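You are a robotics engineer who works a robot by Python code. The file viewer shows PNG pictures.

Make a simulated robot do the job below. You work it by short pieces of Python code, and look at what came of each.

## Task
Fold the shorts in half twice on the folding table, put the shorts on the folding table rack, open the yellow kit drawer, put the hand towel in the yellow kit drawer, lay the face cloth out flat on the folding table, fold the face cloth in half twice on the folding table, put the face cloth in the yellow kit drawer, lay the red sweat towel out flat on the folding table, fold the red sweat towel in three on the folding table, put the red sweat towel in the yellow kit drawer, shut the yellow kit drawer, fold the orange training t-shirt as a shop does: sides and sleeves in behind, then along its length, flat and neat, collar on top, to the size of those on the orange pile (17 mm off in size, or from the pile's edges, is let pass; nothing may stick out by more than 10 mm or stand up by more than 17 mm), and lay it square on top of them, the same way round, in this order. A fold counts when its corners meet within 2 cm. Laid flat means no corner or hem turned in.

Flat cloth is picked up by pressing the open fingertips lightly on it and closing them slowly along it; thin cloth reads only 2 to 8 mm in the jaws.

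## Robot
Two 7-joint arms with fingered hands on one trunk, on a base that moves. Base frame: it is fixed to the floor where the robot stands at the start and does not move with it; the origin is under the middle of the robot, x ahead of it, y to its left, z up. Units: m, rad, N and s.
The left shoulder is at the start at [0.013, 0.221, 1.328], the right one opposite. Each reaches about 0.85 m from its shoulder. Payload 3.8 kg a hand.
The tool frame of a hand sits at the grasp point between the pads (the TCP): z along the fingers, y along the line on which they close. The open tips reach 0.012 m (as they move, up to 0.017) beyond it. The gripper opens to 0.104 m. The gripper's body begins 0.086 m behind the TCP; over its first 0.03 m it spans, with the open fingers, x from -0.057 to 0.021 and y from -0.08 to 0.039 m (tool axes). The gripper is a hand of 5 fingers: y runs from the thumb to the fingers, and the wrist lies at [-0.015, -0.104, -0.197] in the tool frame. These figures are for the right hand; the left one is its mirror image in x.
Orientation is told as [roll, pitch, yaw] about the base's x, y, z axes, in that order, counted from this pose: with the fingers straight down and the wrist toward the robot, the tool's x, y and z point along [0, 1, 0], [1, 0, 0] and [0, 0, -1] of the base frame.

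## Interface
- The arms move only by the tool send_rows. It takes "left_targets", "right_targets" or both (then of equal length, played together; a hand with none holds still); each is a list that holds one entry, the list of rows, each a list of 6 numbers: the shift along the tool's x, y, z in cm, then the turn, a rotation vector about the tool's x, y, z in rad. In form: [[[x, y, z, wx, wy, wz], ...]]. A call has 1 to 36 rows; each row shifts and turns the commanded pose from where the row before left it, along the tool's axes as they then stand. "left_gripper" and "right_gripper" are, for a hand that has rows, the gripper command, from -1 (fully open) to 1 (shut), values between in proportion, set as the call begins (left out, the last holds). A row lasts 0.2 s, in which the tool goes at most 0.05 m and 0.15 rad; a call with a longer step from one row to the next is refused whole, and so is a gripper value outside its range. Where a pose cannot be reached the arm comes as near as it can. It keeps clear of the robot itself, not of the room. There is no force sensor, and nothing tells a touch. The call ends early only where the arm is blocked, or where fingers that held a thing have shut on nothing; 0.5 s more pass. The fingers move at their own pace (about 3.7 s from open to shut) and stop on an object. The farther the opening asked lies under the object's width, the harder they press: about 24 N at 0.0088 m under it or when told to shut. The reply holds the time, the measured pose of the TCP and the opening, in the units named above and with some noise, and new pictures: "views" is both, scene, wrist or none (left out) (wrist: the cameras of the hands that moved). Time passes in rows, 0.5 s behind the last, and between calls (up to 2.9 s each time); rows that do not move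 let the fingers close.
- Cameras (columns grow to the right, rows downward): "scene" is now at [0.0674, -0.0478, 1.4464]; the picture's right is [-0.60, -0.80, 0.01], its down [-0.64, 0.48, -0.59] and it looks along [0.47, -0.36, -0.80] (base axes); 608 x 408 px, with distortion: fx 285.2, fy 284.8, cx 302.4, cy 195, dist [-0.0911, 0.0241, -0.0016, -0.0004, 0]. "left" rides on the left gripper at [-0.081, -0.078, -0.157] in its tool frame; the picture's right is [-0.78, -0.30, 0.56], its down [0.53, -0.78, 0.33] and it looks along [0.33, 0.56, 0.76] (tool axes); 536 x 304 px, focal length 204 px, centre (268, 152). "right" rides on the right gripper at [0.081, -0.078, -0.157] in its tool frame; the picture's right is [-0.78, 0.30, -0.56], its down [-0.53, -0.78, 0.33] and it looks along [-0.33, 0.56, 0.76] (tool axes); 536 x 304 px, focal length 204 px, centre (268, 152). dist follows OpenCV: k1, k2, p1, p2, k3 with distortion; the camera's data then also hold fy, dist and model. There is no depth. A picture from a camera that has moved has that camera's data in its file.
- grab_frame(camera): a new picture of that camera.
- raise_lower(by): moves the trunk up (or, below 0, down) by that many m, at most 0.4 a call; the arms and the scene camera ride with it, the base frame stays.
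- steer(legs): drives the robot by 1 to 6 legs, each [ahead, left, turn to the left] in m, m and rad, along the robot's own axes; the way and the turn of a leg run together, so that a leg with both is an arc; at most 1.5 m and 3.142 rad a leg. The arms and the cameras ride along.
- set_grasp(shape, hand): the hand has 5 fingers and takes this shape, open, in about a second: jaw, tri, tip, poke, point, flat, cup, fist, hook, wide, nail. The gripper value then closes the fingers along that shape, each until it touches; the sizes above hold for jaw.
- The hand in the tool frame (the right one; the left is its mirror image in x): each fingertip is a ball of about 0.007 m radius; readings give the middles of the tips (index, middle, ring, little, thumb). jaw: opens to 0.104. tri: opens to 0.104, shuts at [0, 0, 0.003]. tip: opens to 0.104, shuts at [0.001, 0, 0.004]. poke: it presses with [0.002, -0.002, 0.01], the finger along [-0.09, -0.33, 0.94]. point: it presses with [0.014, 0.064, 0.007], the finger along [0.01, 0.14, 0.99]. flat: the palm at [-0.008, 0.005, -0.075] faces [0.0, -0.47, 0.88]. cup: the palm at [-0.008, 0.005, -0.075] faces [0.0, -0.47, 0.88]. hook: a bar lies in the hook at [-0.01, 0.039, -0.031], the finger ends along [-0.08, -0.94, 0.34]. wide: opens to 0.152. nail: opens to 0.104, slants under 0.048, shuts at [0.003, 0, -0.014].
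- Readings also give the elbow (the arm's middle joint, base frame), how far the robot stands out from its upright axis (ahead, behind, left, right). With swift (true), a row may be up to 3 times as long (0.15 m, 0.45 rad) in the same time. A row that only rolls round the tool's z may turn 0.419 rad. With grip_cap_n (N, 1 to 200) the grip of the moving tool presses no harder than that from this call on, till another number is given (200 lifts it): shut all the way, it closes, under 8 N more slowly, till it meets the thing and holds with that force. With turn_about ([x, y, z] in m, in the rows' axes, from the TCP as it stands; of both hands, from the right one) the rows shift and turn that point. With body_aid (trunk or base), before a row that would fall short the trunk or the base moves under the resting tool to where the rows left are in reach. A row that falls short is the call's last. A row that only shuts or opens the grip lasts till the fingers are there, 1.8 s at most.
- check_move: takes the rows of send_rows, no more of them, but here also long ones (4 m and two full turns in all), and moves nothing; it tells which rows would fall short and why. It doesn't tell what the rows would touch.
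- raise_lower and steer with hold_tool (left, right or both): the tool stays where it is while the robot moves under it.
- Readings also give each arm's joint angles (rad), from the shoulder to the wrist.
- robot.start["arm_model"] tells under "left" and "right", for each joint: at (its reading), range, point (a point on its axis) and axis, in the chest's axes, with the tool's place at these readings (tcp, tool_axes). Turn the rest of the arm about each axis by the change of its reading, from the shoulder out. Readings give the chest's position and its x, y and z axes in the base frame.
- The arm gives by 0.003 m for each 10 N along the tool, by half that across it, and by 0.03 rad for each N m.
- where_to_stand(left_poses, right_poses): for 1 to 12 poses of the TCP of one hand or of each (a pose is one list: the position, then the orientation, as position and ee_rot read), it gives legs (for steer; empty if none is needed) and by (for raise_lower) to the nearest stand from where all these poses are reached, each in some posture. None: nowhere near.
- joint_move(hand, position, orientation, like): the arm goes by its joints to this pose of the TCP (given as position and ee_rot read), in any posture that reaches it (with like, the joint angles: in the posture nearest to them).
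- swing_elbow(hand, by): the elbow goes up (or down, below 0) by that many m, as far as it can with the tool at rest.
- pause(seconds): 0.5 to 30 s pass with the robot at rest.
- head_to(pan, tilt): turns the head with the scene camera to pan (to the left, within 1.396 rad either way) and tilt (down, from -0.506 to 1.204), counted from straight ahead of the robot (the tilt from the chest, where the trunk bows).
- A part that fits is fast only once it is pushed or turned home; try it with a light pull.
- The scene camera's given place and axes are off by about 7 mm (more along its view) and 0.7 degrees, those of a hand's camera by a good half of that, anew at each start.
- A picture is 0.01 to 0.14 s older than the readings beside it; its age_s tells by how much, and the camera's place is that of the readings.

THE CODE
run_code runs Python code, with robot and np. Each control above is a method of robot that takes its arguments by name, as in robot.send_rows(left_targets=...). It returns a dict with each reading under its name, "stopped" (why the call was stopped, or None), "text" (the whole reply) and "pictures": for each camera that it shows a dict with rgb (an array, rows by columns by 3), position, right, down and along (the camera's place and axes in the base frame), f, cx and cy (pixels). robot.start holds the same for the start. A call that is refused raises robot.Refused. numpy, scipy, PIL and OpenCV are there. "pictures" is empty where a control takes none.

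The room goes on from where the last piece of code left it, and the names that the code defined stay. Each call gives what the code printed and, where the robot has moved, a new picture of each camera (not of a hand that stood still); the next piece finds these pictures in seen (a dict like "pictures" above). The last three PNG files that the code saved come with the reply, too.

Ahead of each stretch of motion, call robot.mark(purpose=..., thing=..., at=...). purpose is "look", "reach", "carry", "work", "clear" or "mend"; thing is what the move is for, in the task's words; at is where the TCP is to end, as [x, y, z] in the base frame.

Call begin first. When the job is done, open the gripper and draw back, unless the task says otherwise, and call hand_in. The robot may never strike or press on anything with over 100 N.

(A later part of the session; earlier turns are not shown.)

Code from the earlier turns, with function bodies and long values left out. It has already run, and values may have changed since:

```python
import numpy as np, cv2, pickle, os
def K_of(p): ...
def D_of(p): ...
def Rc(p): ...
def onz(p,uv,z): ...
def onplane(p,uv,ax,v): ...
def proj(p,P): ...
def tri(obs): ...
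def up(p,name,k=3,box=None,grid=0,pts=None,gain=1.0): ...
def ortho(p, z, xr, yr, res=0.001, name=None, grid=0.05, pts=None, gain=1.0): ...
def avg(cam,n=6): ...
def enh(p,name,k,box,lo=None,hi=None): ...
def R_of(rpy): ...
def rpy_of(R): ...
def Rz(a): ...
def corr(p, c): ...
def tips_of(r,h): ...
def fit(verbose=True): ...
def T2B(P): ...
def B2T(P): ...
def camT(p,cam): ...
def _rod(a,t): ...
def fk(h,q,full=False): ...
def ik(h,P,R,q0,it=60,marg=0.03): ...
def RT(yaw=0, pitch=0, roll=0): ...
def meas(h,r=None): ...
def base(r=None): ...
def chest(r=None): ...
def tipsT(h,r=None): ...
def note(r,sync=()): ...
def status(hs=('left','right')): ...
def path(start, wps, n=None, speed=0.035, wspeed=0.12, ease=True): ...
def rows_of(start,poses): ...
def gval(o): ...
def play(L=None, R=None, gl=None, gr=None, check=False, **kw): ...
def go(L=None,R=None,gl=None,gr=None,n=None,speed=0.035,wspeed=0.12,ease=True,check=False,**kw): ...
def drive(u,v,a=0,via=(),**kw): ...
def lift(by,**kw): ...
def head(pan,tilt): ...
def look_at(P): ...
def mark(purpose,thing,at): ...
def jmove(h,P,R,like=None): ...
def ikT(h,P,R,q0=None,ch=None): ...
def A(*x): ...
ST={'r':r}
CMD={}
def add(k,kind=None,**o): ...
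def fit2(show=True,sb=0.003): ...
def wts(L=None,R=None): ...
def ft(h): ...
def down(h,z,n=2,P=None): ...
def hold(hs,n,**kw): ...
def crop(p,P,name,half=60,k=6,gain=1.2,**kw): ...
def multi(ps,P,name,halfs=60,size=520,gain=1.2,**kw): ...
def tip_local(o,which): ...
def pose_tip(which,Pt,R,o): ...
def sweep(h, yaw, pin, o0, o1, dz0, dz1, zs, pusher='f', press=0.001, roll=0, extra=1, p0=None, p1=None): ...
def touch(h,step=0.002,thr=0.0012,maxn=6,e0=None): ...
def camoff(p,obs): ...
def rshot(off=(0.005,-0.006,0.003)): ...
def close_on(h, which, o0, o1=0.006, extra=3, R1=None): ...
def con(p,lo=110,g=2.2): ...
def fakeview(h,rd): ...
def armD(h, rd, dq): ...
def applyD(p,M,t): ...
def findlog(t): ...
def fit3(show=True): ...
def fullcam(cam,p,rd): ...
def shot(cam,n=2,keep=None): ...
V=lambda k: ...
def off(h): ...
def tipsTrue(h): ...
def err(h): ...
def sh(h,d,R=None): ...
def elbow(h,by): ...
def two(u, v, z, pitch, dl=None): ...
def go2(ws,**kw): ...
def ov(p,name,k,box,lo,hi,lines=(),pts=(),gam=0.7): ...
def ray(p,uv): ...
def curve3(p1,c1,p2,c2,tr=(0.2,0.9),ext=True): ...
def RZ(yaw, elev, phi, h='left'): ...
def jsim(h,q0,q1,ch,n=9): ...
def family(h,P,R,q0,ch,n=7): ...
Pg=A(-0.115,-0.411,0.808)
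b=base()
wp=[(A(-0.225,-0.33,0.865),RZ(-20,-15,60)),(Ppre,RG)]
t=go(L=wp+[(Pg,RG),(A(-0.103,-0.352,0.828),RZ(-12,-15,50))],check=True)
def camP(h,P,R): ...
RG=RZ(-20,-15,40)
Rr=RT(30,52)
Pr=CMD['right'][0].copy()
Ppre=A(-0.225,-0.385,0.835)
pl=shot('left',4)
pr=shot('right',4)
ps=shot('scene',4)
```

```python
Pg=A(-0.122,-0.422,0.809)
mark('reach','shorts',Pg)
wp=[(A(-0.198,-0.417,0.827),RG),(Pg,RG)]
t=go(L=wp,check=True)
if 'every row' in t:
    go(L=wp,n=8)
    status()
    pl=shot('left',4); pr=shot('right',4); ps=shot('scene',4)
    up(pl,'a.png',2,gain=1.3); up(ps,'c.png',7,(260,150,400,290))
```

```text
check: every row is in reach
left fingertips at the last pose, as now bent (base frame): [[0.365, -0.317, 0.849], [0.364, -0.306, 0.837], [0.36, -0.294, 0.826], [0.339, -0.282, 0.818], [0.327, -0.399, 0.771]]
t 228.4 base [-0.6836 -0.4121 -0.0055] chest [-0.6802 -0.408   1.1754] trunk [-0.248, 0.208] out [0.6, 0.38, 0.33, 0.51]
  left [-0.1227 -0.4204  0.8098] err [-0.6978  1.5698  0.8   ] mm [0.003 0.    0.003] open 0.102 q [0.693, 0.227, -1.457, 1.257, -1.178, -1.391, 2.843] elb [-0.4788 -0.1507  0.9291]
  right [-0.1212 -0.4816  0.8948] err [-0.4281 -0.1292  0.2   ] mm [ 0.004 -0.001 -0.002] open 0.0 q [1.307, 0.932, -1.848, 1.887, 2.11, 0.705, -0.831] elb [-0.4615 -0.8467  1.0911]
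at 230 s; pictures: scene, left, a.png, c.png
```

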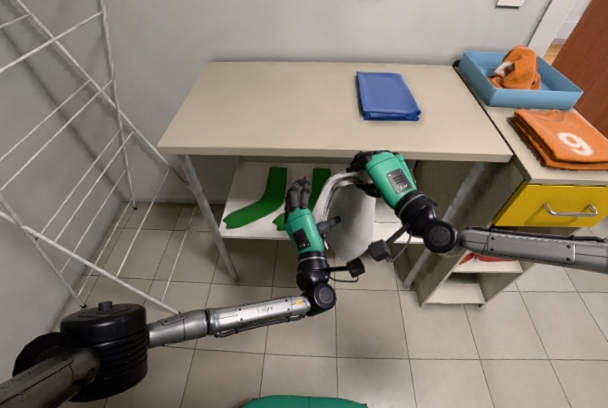

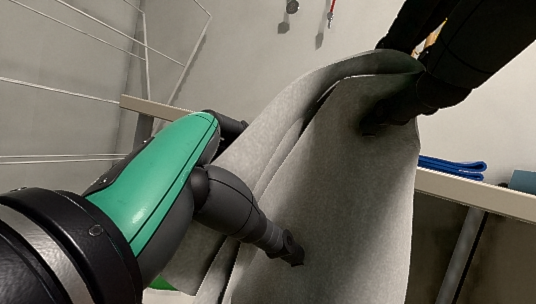

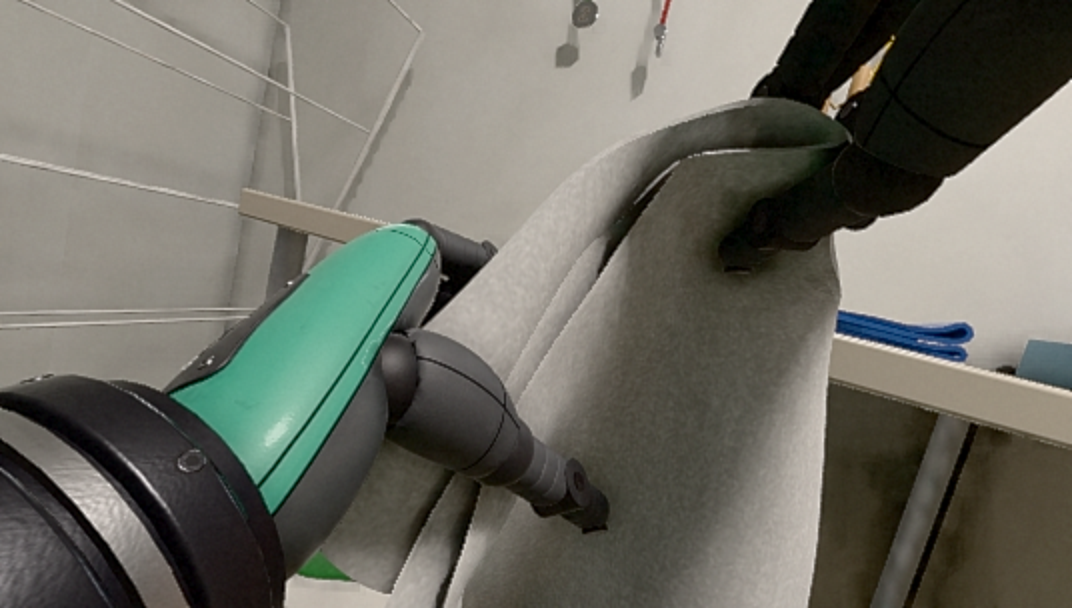

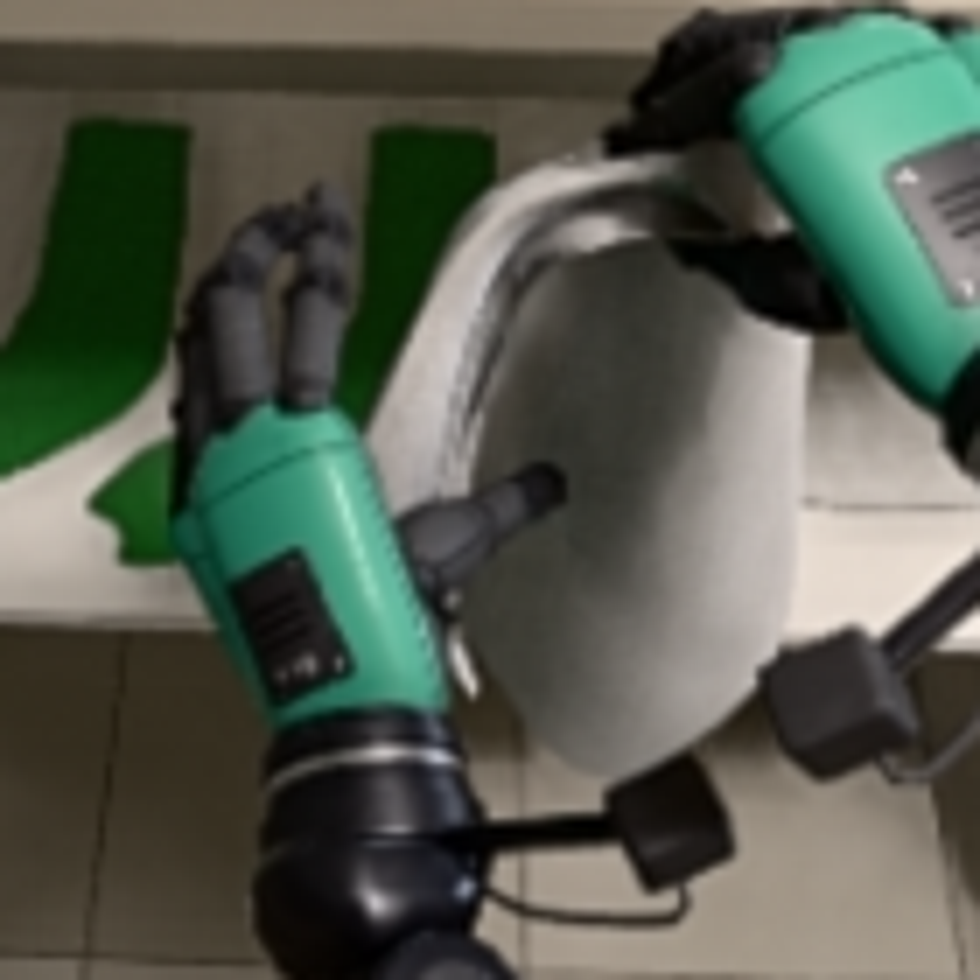

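```python
G=A(-0.135,-0.377,0.815); R2=RZ(-18,-17,45)
mark('reach','shorts',G)
go(L=[(G,R2)],gl=1.0,n=19,ease=False,grip_cap_n=200)
hold(['left'],4)
status(['left']); print(tipsT('left'), ST['r']['left_fingertips'])
pl=shot('left',4); up(pl,'a.png',2,gain=1.3)
```

```text
t 235.9 base [-0.6836 -0.4121 -0.0055] chest [-0.6802 -0.4081  1.1754] trunk [-0.248, 0.208] out [0.59, 0.38, 0.38, 0.51]
  left [-0.1354 -0.376   0.8148] err [-0.4479  0.9771 -0.2   ] mm [ 0.005 -0.    -0.   ] open 0.032 q [0.67, 0.391, -1.454, 1.433, -1.189, -1.395, 2.744] elb [-0.4887 -0.1033  0.9339]
[[-0.1149 -0.3633  0.8377]
 [-0.1258 -0.3695  0.8115]
 [-0.1257 -0.3424  0.8109]
 [-0.1287 -0.3166  0.816 ]
 [-0.1392 -0.3852  0.8119]] [[-0.0055, 0.0318, 0.0082], [0.0072, 0.0057, 0.0078], [0.0277, 0.0217, 0.0001], [0.0433, 0.0396, -0.0117], [-0.0049, -0.0091, 0.0001]]
at 237 s; pictures: scene, left, a.png
```

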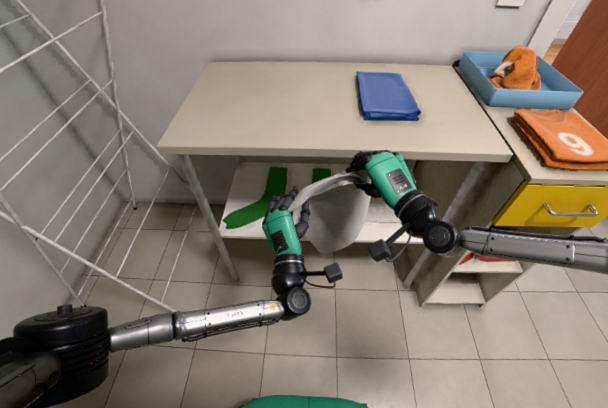

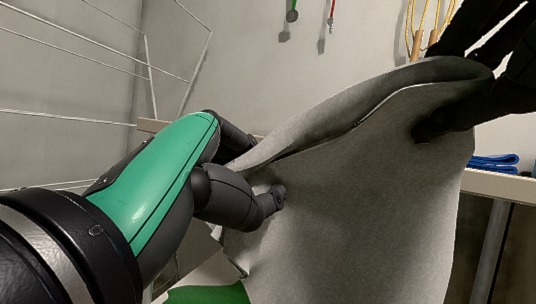

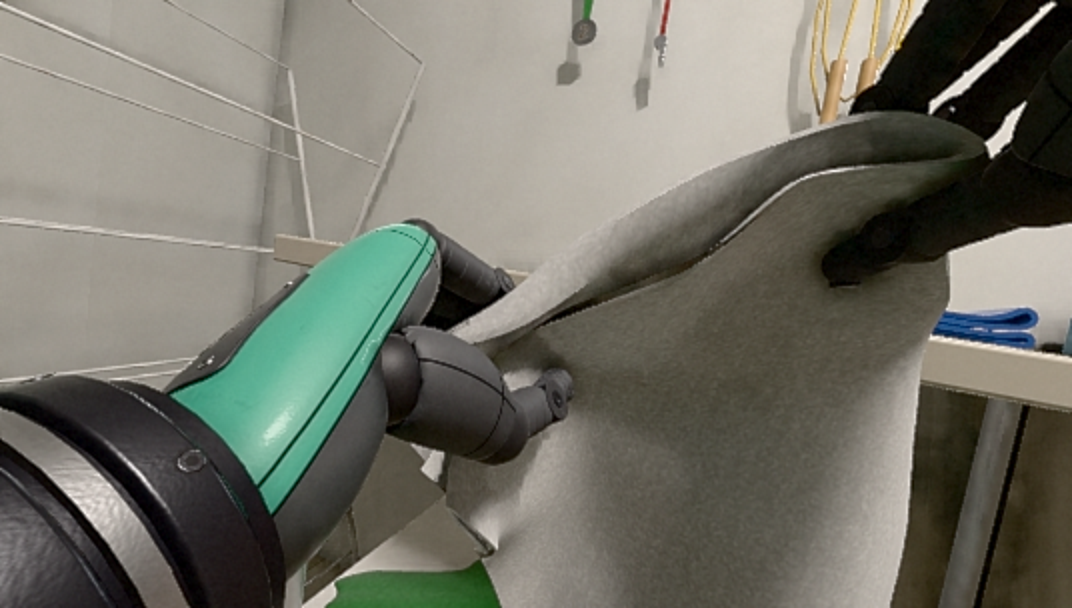

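```python
hold(['left'],3,gl=1.0)
status(['left']); print(ST['r']['left_fingertips'])
pl=shot('left',8); pr=shot('right',8)
ov(pl,'a.png',6,(170,110,350,290),0,220,(),list(tipsT('left')),gam=0.9)
ov(pr,'b.png',5,(0,120,240,304),0,220,(),list(tipsT('left')),gam=0.9)
```

```text
t 238.6 base [-0.6836 -0.4121 -0.0055] chest [-0.6802 -0.4081  1.1754] trunk [-0.248, 0.208] out [0.59, 0.38, 0.38, 0.51]
  left [-0.1355 -0.3761  0.8149] err [-0.4648  0.8786 -0.1   ] mm [ 0.005 -0.    -0.   ] open 0.032 q [0.67, 0.391, -1.454, 1.435, -1.189, -1.393, 2.744] elb [-0.4887 -0.1033  0.9339]
[[-0.0055, 0.0318, 0.0082], [0.0072, 0.0057, 0.0078], [0.0277, 0.0217, 0.0001], [0.0427, 0.0412, -0.012], [-0.0049, -0.0091, 0.0001]]
at 239 s; pictures: scene, a.png, b.png
```

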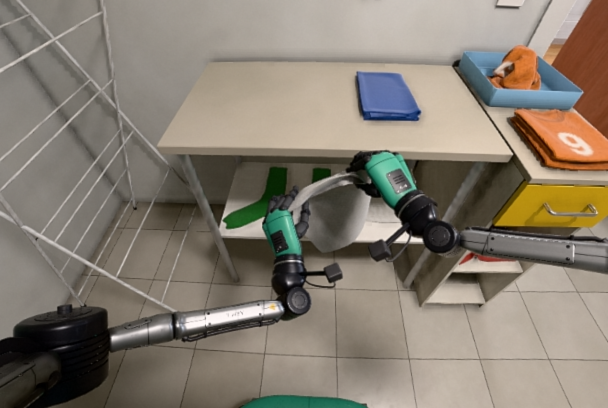

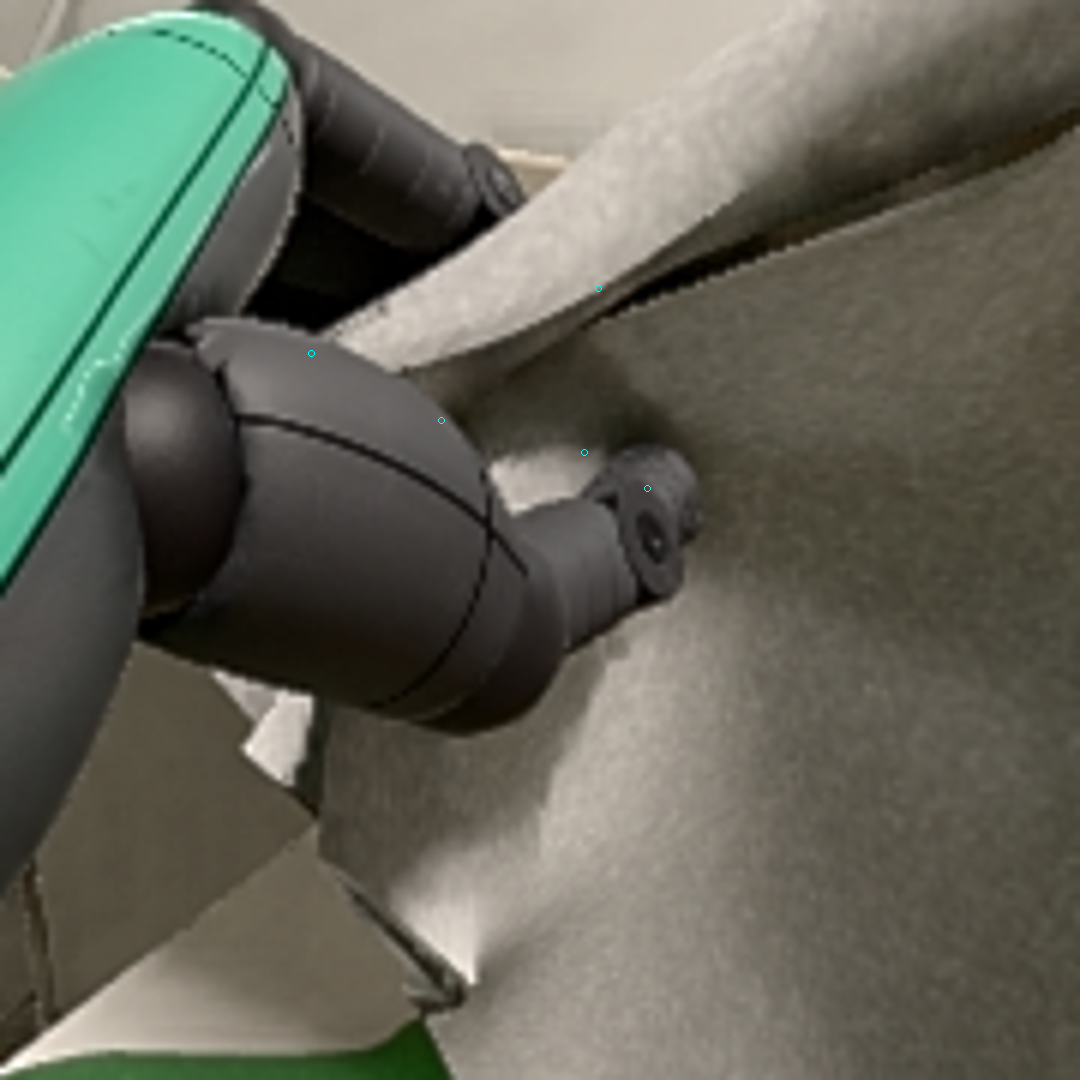

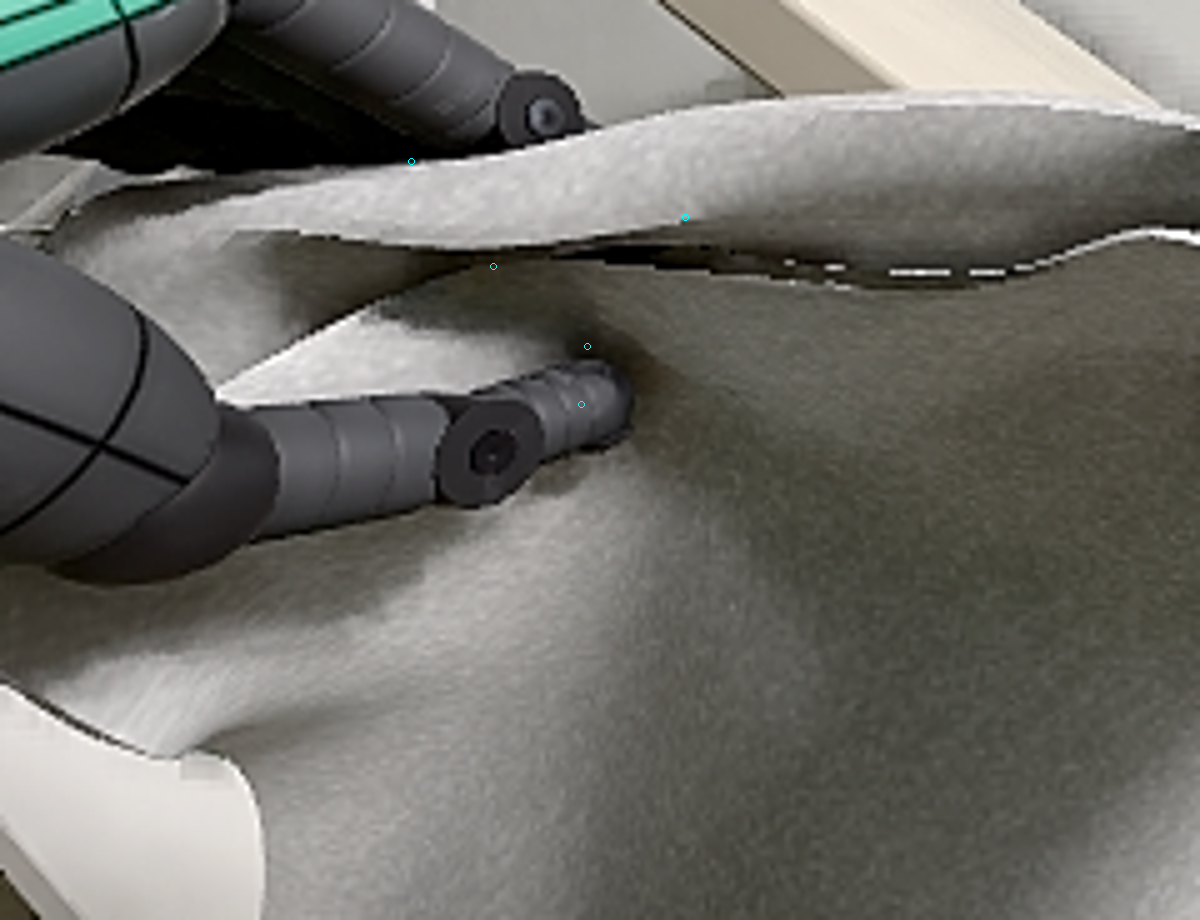

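```python
Pr=CMD['right'][0].copy(); 
wp=[]
for a,R in ((22,RZ(-17,-24,62)),(0,RT(-15,52))):
    a=np.radians(a); wp.append((Pr+A(-0.006 if a else 0,0.127*np.cos(a),-0.127*np.sin(a)-0.004),R))
mark('carry','shorts',wp[-1][0])
t=go(L=wp,check=True)
if 'every row' in t:
    go(L=wp,n=9)
    status(); print(ST['r']['left_fingertips'])
    pl=shot('left',4); pr=shot('right',4); ps=shot('scene',6)
    up(pl,'a.png',2,gain=1.3); up(pr,'b.png',2,gain=1.3); ortho(ps,0.403,(-0.05,0.55),(-0.9,0.0),0.001,'c.png',0.05,gain=1.5)
```

```text
check: every row is in reach
left fingertips at the last pose, as now bent (base frame): [[0.359, -0.296, 0.911], [0.343, -0.282, 0.891], [0.35, -0.261, 0.908], [0.353, -0.247, 0.93], [0.328, -0.292, 0.884]]
t 240.8 base [-0.6836 -0.4121 -0.0055] chest [-0.6805 -0.4079  1.176 ] trunk [-0.248, 0.208] out [0.6, 0.38, 0.48, 0.51]
  left [-0.1218 -0.3542  0.8894] err [-0.9304  0.2023 -1.2   ] mm [ 0.002  0.006 -0.005] open 0.0312 q [0.991, 0.798, -1.532, 1.922, -0.78, -0.948, 1.864] elb [-0.4666  0.0013  1.0289]
  right [-0.1216 -0.4802  0.8958] err [-0.7989  1.2537  1.2   ] mm [ 0.005 -0.003  0.003] open 0.0 q [1.307, 0.93, -1.848, 1.885, 2.105, 0.702, -0.827] elb [-0.4615 -0.8467  1.0911]
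[[-0.0047, 0.0349, 0.0085], [0.0072, 0.0057, 0.0078], [0.0274, 0.0206, 0.0], [0.0427, 0.0412, -0.012], [-0.0089, -0.0065, -0.0014]]
at 242 s; pictures: scene, left, a.png, b.png, c.png
```

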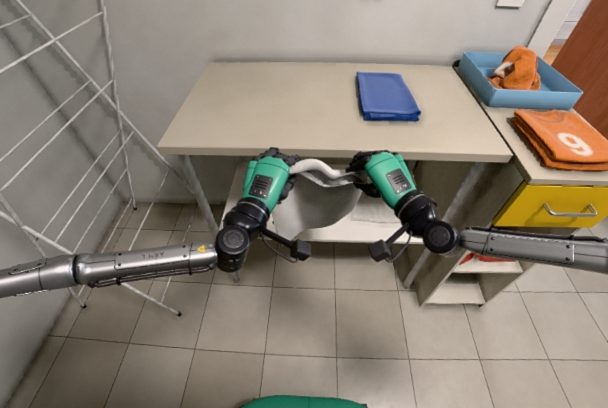

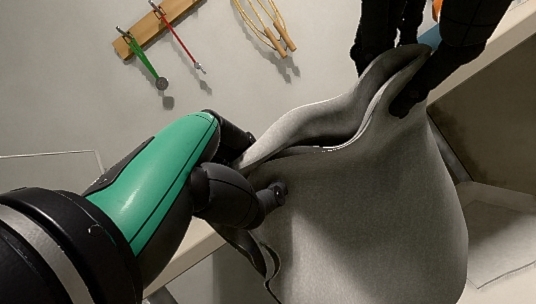

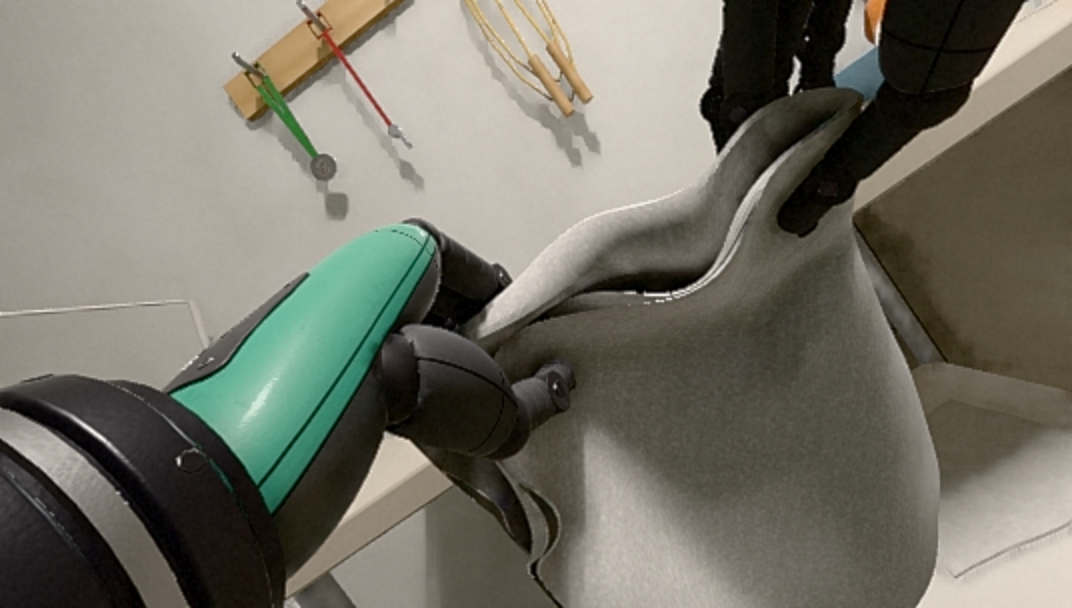

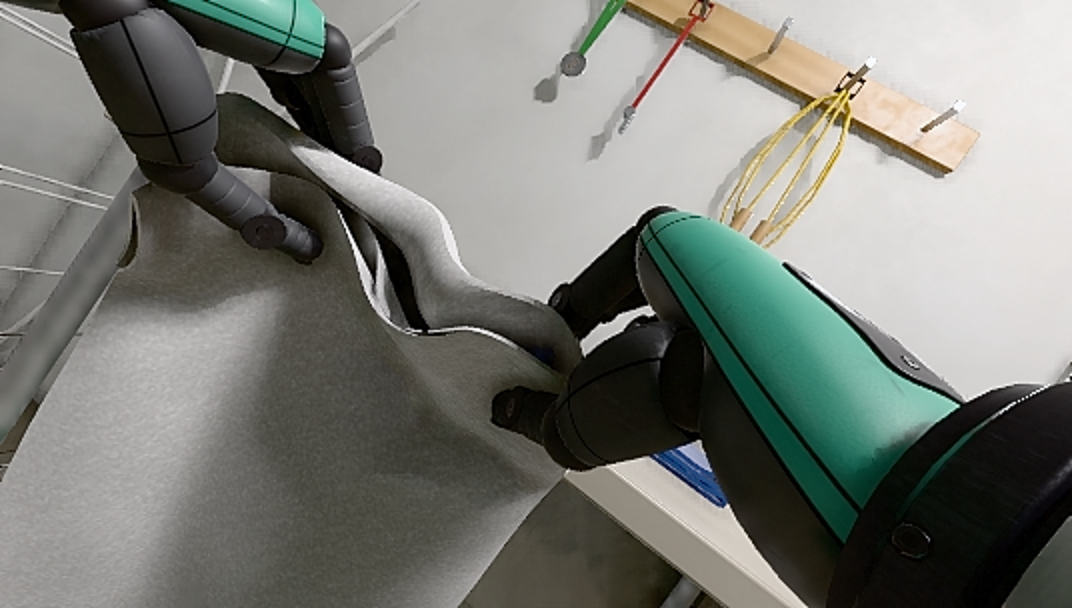

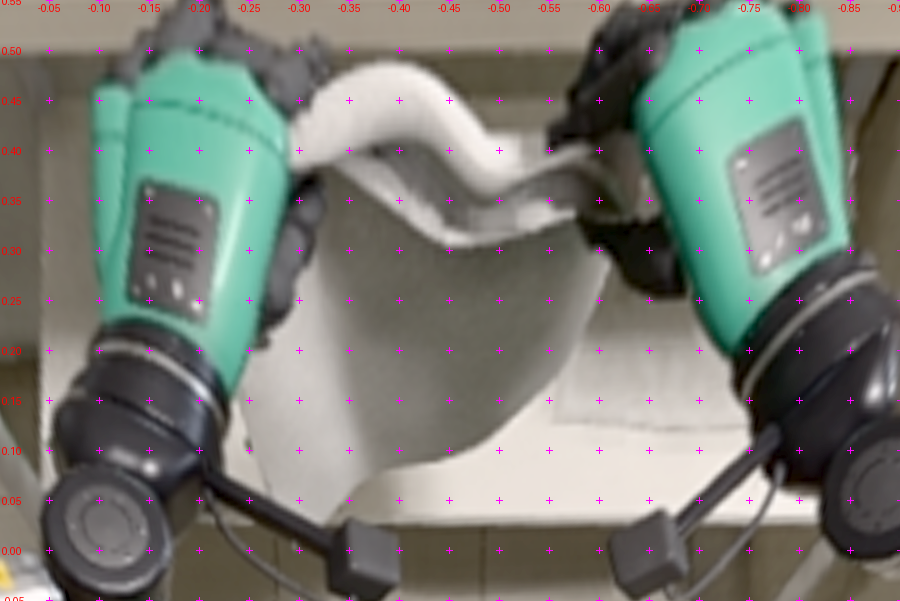

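```python
Pl=CMD['left'][0].copy(); Pr=CMD['right'][0].copy()
mark('carry','shorts',A(-0.12,-0.42,0.70))
go(L=[(Pl+A(0,0.003,0.047),RT(-24,55))],R=[(Pr+A(0,-0.003,0.045),RT(30,55))],n=5)
print(ST['r']['left_fingertips'])
lift(-0.24)
status(); print(ST['r']['left_fingertips'])
look_at(A(0.1,-0.42,0.45))
pl=shot('left',4); pr=shot('right',4); ps=shot('scene',6)
up(pl,'a.png',2,gain=1.3); up(pr,'b.png',2,gain=1.3); up(ps,'c.png',2,gain=1.3)
```

```text
[[-0.0047, 0.0349, 0.0085], [0.0072, 0.0057, 0.0078], [0.0274, 0.0206, 0.0], [0.0427, 0.0412, -0.012], [-0.0099, -0.0047, -0.0008]]
t 246.9 base [-0.6838 -0.4121 -0.0055] chest [-0.5704 -0.4083  0.901 ] trunk [-0.008, 0.448] out [0.6, 0.38, 0.48, 0.55]
  left [-0.1214 -0.3504  0.698 ] err [0. 0. 0.] mm [0. 0. 0.] open 0.0312 q [0.471, 0.766, -0.564, 2.429, -0.55, -0.574, 1.086] elb [-0.5202  0.0035  0.6589]
  right [-0.1219 -0.4831  0.702 ] err [0. 0. 0.] mm [0. 0. 0.] open 0.0 q [1.089, 1.218, -1.145, 2.416, 2.316, 0.648, -1.321] elb [-0.4586 -0.8938  0.7821]
[[-0.0047, 0.0349, 0.0085], [0.0072, 0.0057, 0.0078], [0.0274, 0.0206, 0.0], [0.0427, 0.0412, -0.012], [-0.0099, -0.0047, -0.0008]]
at 248 s; pictures: scene, right, left, a.png, b.png, c.png
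```

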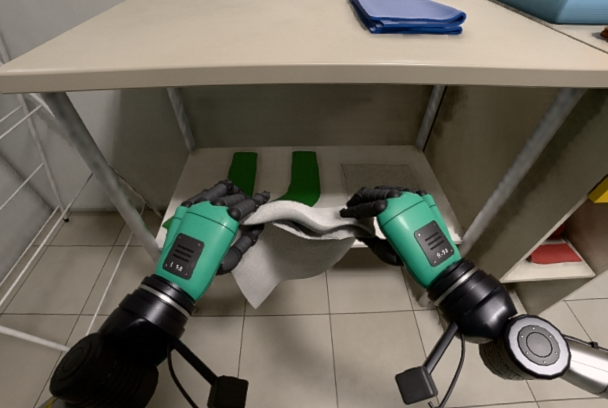

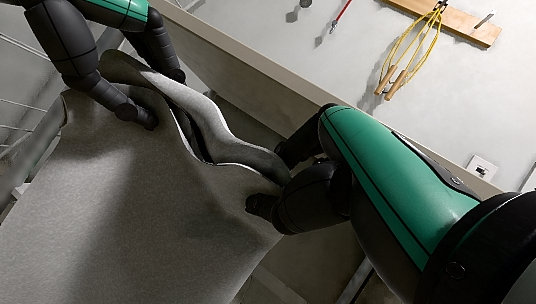

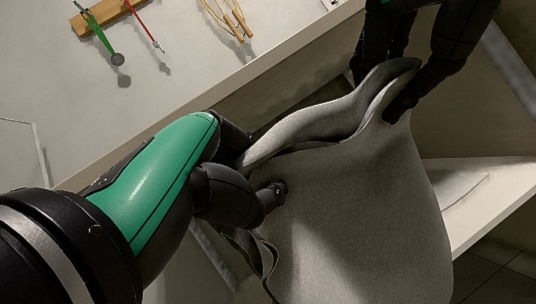

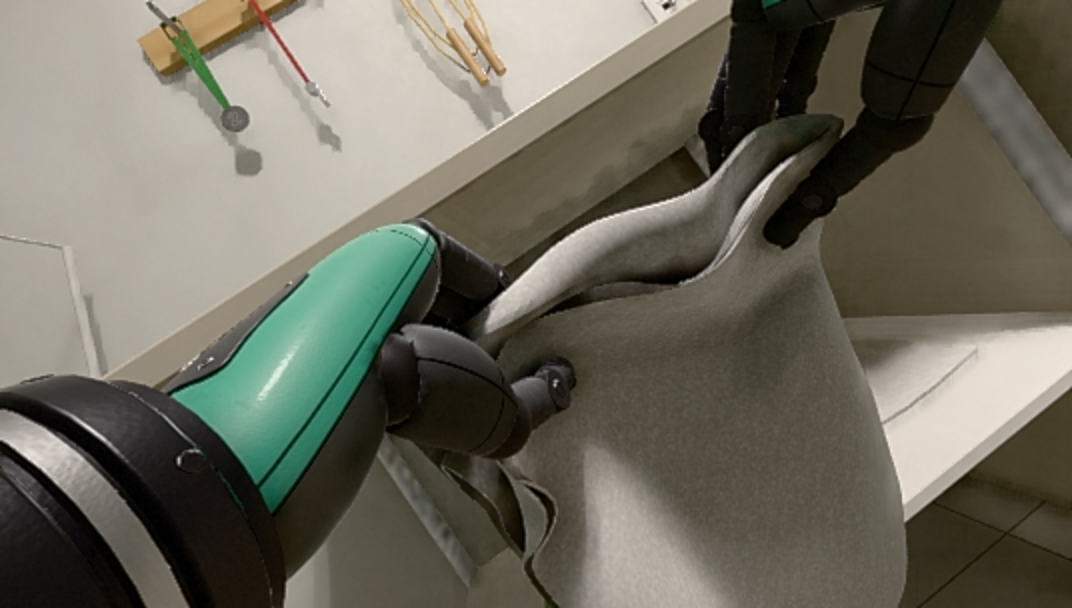

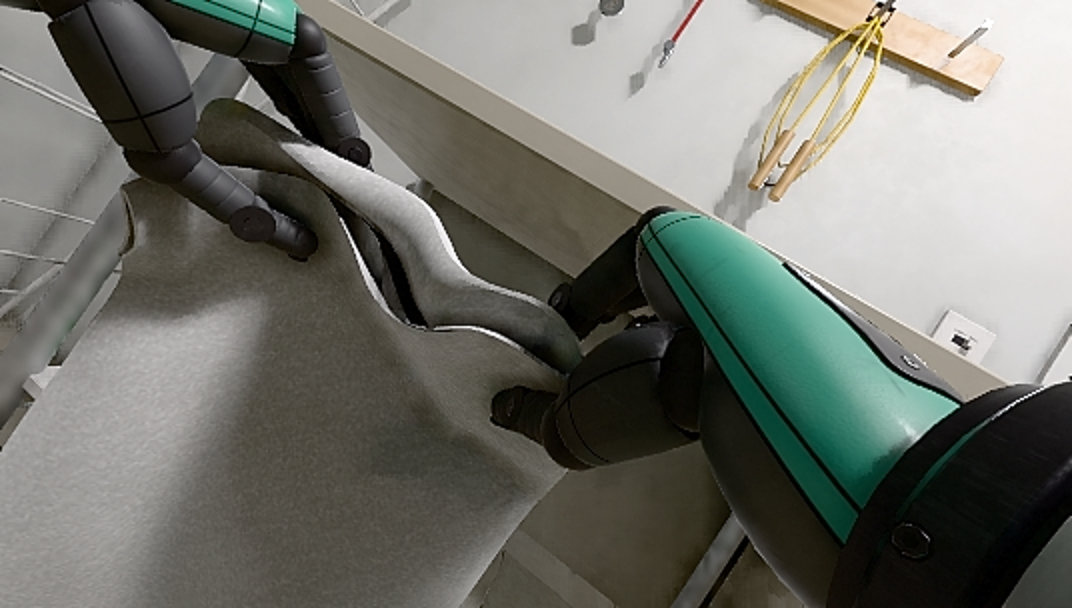

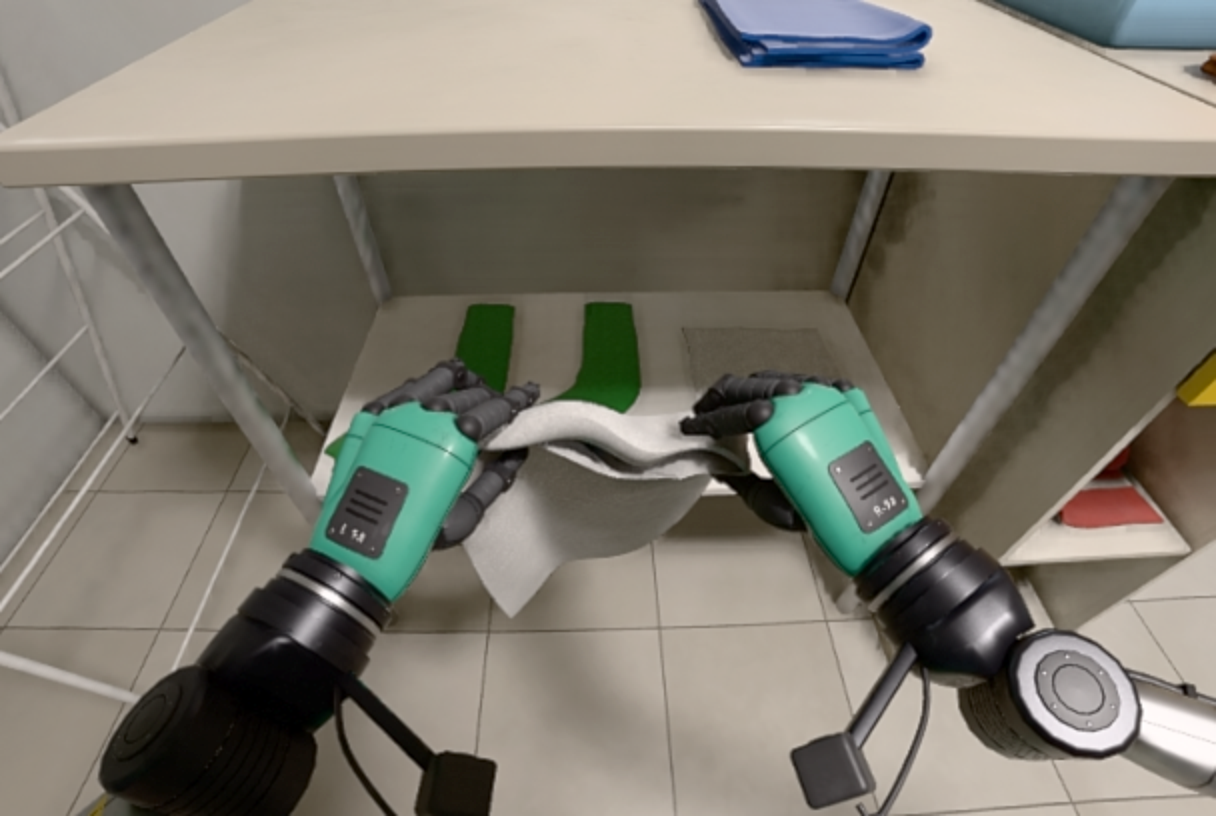

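```python
print(ps['position'])
for nm,uv,h in (('far-left corner',(256,308),'left'),('mid bottom',(290,279),None),('right bottom',(335,264),'right')):
    d=ray(ps,uv)[0]
    for z in (0.48,0.46,0.44,0.42):
        P=onz(ps,uv,z); print(nm,np.round(P,3), round(np.linalg.norm(P-meas(h)[0]),3) if h else '')
ortho(ps,0.403,(0.0,0.55),(-0.9,0.0),0.001,'c.png',0.05,gain=1.5)
print(tri([(ps,(256,308)),(pr,(0,240))]))
```

```text
[-0.3671 -0.4113  0.9979]
far-left corner [-0.155 -0.332  0.48 ] 0.22
far-left corner [-0.147 -0.329  0.46 ] 0.239
far-left corner [-0.138 -0.326  0.44 ] 0.259
far-left corner [-0.13  -0.323  0.42 ] 0.278
mid bottom [-0.097 -0.395  0.48 ] 
mid bottom [-0.086 -0.394  0.46 ] 
mid bottom [-0.076 -0.394  0.44 ] 
mid bottom [-0.065 -0.393  0.42 ] 
right bottom [-0.065 -0.487  0.48 ] 0.228
right bottom [-0.053 -0.49   0.46 ] 0.25
right bottom [-0.042 -0.493  0.44 ] 0.273
right bottom [-0.03  -0.496  0.42 ] 0.296
(array([-0.1815, -0.3483,  0.565 ]), [array([ 2.4, -5.1]), array([-19.7,   2.8])])
at 248 s; pictures: c.png
```

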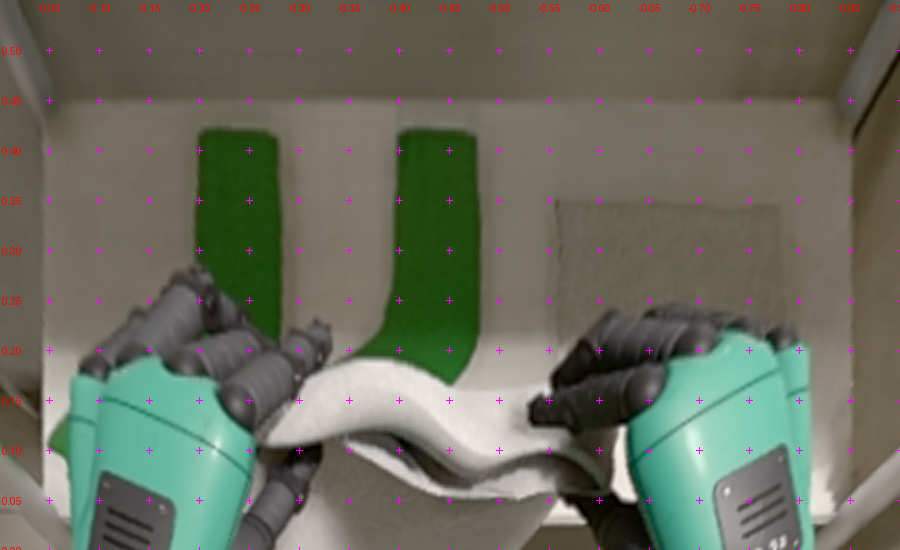

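```python
RL=RT(-24,55); RR=RT(30,55); DV=CMD['left'][0][1]-CMD['right'][0][1]; print(DV)
def pair(u,v,z,ang=0,pitch=55,d=None,yl=-24,yr=30,dz=-0.004):
    # u,v: middle of the two pinches; ang: turn of the pair about the vertical (deg, left turn positive)
    d=DV if d is None else d; e=Rz(np.radians(ang))@A(0,d/2,0)
    return (A(u,v,z+dz)+e,RT(yl+ang,pitch)),(A(u,v,z)-e,RT(yr+ang,pitch))
def gop(ws,**kw):
    P=[pair(*w) for w in ws]; return go(L=[p[0] for p in P],R=[p[1] for p in P],**kw)
mark('carry','shorts',A(0.36,-0.385,0.69))
drive(-0.51,-0.39,0)
status()
t=gop([(0.36,-0.385,0.685,-12),(0.33,-0.39,0.64,-10),(0.25,-0.42,0.625,-3),(0.17,-0.42,0.54,0),(0.10,-0.42,0.43,0,50)],check=True)
if 'every row' in t:
    gop([(0.20,-0.39,0.69,-6)],n=6); status()
```

```text
0.13263625951849867
t 250.6 base [-0.5126 -0.3854  0.0035] chest [-0.3998 -0.3849  0.901 ] trunk [-0.009, 0.448] out [0.6, 0.35, 0.48, 0.55]
  left [ 0.049  -0.3239  0.6973] err [0. 0. 0.] mm [0. 0. 0.] open 0.0312 q [0.473, 0.766, -0.565, 2.428, -0.548, -0.572, 1.086] elb [-0.3526  0.0275  0.6591]
  right [ 0.0496 -0.4558  0.7014] err [0. 0. 0.] mm [0. 0. 0.] open 0.0 q [1.087, 1.218, -1.145, 2.414, 2.314, 0.646, -1.319] elb [-0.2838 -0.8701  0.782 ]
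check: every row is in reach
left fingertips at the last pose, as now bent (base frame): [[0.579, -0.262, 0.447], [0.563, -0.246, 0.426], [0.572, -0.227, 0.442], [0.579, -0.213, 0.465], [0.546, -0.258, 0.422]]
right fingertips at the last pose, as now bent (base frame): [[0.575, -0.371, 0.431], [0.582, -0.382, 0.429], [0.593, -0.402, 0.43], [0.595, -0.419, 0.439], [0.568, -0.385, 0.415]]
t 252.6 base [-0.5127 -0.3853  0.0035] chest [-0.3993 -0.3848  0.9006] trunk [-0.009, 0.448] out [0.76, 0.35, 0.47, 0.51]
  left [ 0.207 -0.325  0.685] err [ 0.0452 -0.9387 -1.    ] mm [-0.001  0.005  0.002] open 0.0312 q [1.012, 0.67, -0.733, 1.834, -0.201, -0.255, 1.005] elb [-0.234   0.0031  0.6789]
  right [ 0.1933 -0.4553  0.6889] err [ 0.1913  0.6084 -1.1   ] mm [0.006 0.005 0.005] open 0.0 q [1.29, 0.888, -1.138, 1.948, 2.503, 0.545, -1.449] elb [-0.2106 -0.8147  0.7428]
at 253 s; pictures: scene, right, left
```

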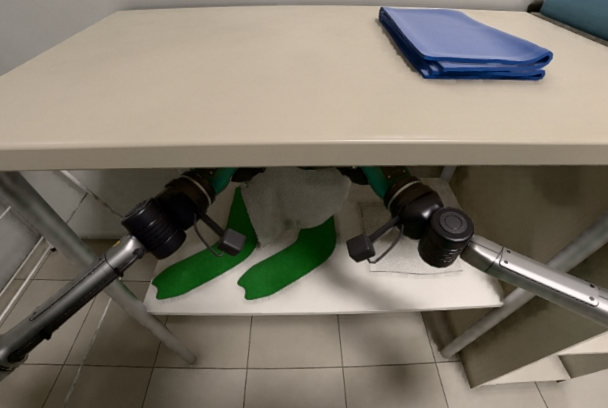

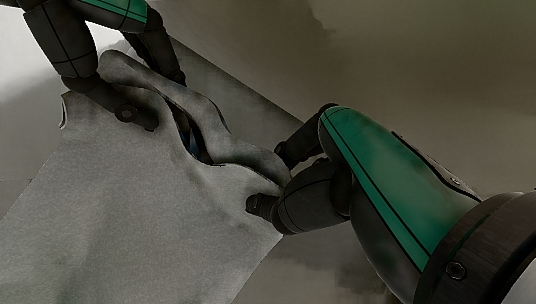

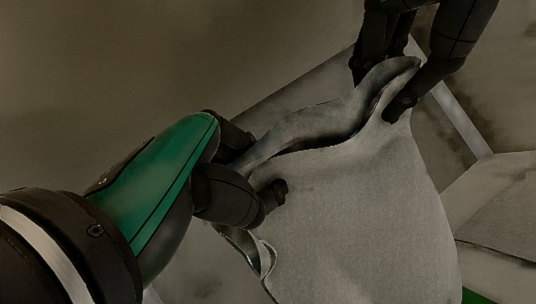

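```python
def gop(ws,**kw):
    P=[pair(*w[:4],*w[4:5],**(w[5] if len(w)>5 else {})) for w in ws]; return go(L=[p[0] for p in P],R=[p[1] for p in P],**kw)
gop([(0.355,-0.385,0.682,-12,55,dict(yl=-19))],n=8); status()
ps=shot('scene',4); up(ps,'a.png',5,(200,150,420,300),gain=1.5,grid=20)
```

```text
t 257.9 base [-0.5127 -0.3853  0.0035] chest [-0.3991 -0.3847  0.9006] trunk [-0.009, 0.448] out [0.93, 0.35, 0.38, 0.41]
  left [ 0.3684 -0.3217  0.677 ] err [-0.4171 -1.59   -1.    ] mm [-0.     0.005 -0.002] open 0.0312 q [1.508, 0.356, -0.963, 0.934, -0.075, 0.148, 0.997] elb [-0.1221 -0.0831  0.7399]
  right [ 0.3409 -0.4488  0.6806] err [-0.3016  1.0646 -1.4   ] mm [0.009 0.003 0.004] open 0.0 q [1.461, 0.487, -1.096, 1.283, 2.405, 0.363, -1.389] elb [-0.136  -0.7181  0.733 ]
at 259 s; pictures: scene, right, left, a.png
```

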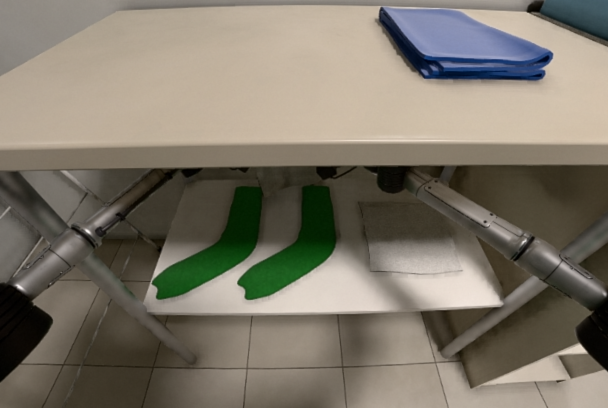

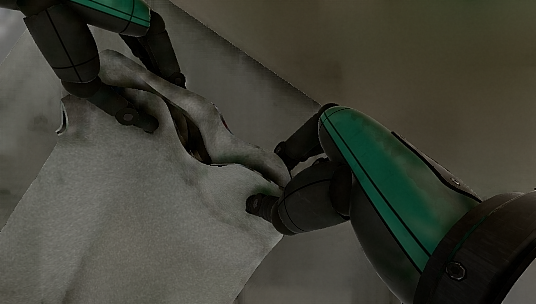

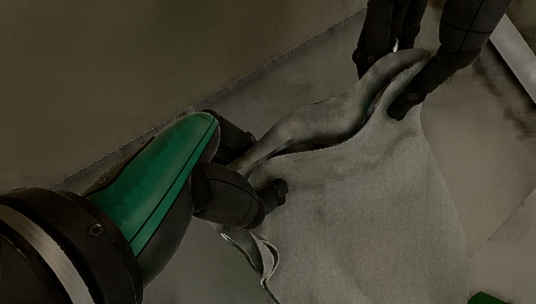

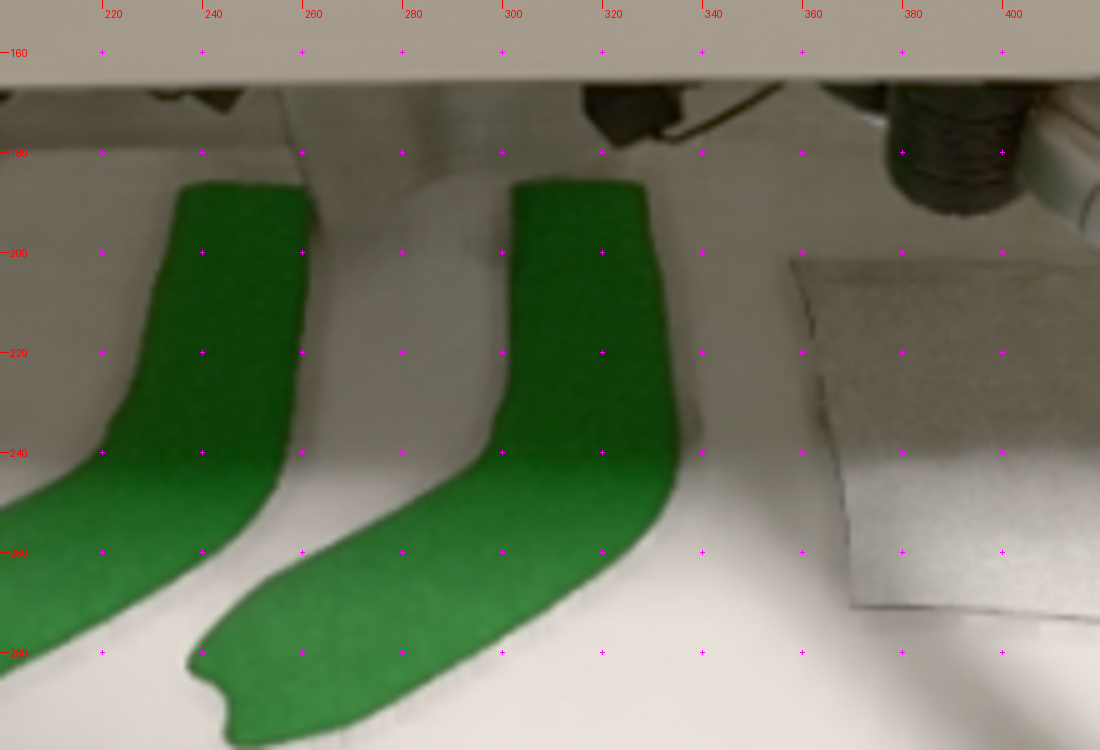

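```python
mark('carry','shorts',A(0.10,-0.42,0.43))
gop([(0.345,-0.387,0.655,-12,55,dict(yl=-19)),(0.30,-0.402,0.642,-7,55,dict(yl=-21)),(0.245,-0.418,0.628,-1,55)],n=12); status()
ps=shot('scene',6); up(ps,'a.png',5,(200,150,420,300),gain=1.5,grid=20)
```

```text
t 262.2 base [-0.5127 -0.3853  0.0035] chest [-0.3995 -0.3848  0.9008] trunk [-0.009, 0.448] out [0.8, 0.35, 0.38, 0.47]
  left [ 0.2467 -0.3519  0.6235] err [ 0.5267 -0.2196 -0.5   ] mm [ 0.003  0.001 -0.002] open 0.0312 q [0.922, 0.333, -0.6, 1.555, -0.34, -0.159, 0.822] elb [-0.2338 -0.0836  0.632 ]
  right [ 0.2429 -0.4842  0.627 ] err [-0.957  0.123 -1.   ] mm [ 0.003  0.004 -0.001] open 0.0 q [1.04, 0.686, -0.792, 1.592, 1.861, 0.117, -1.023] elb [-0.2256 -0.7735  0.6842]
at 263 s; pictures: scene, right, left, a.png
```

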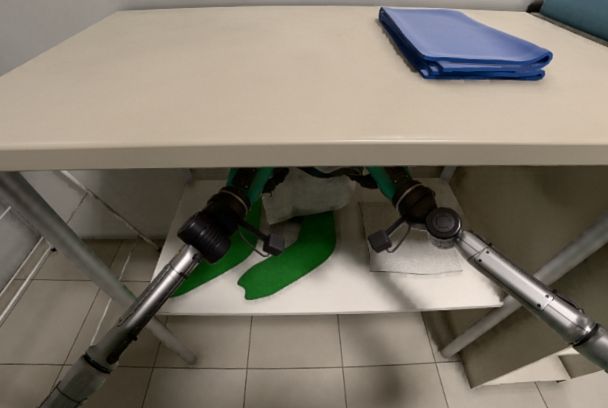

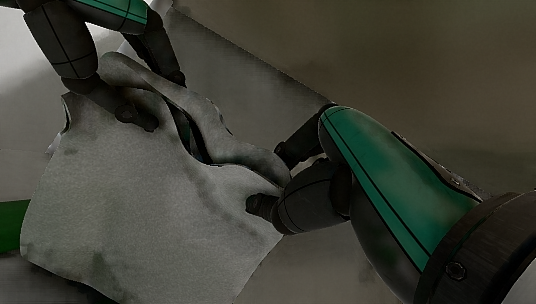

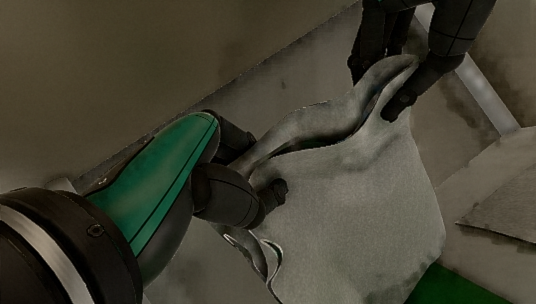

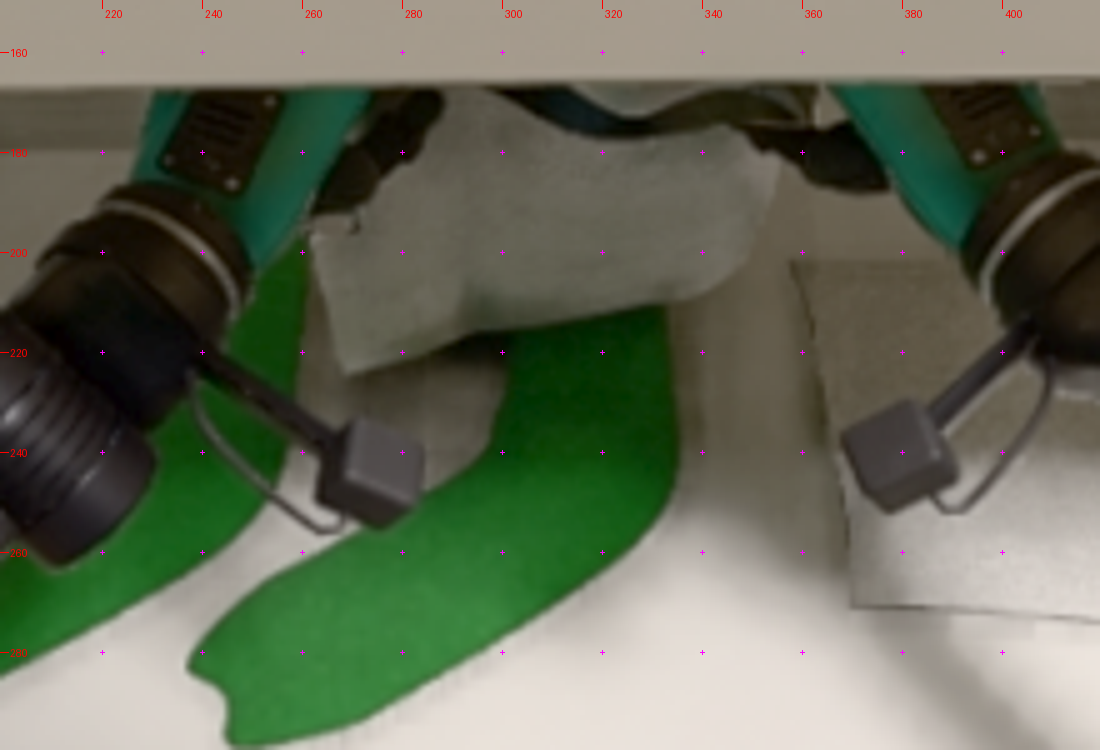

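```python
pl=shot('left',8); pr=shot('right',8)
print(tri([(ps,(269,224)),(pr,(22,257))]))
for uv in [(269,224),(295,216),(320,212),(340,208)]: print(onz(ps,uv,0.403))
ov(pr,'a.png',4,(0,70,300,304),10,150,[(A(0.3,-0.25,0.402),A(0.3,-0.55,0.402),7),(A(0.35,-0.25,0.402),A(0.35,-0.55,0.402),7),(A(0.4,-0.25,0.402),A(0.4,-0.55,0.402),7)],gam=0.8)
ov(pl,'b.png',4,(200,70,536,304),10,150,[(A(0.3,-0.25,0.402),A(0.3,-0.55,0.402),7),(A(0.35,-0.25,0.402),A(0.35,-0.55,0.402),7),(A(0.4,-0.25,0.402),A(0.4,-0.55,0.402),7)],gam=0.8)
```

```text
(array([ 0.2636, -0.3089,  0.4149]), [array([-0. ,  0.6]), array([ 1.9, -1.1])])
[ 0.2749 -0.3073  0.403 ]
[ 0.3016 -0.3762  0.403 ]
[ 0.3148 -0.4449  0.403 ]
[ 0.3286 -0.5017  0.403 ]
at 263 s; pictures: a.png, b.png
```

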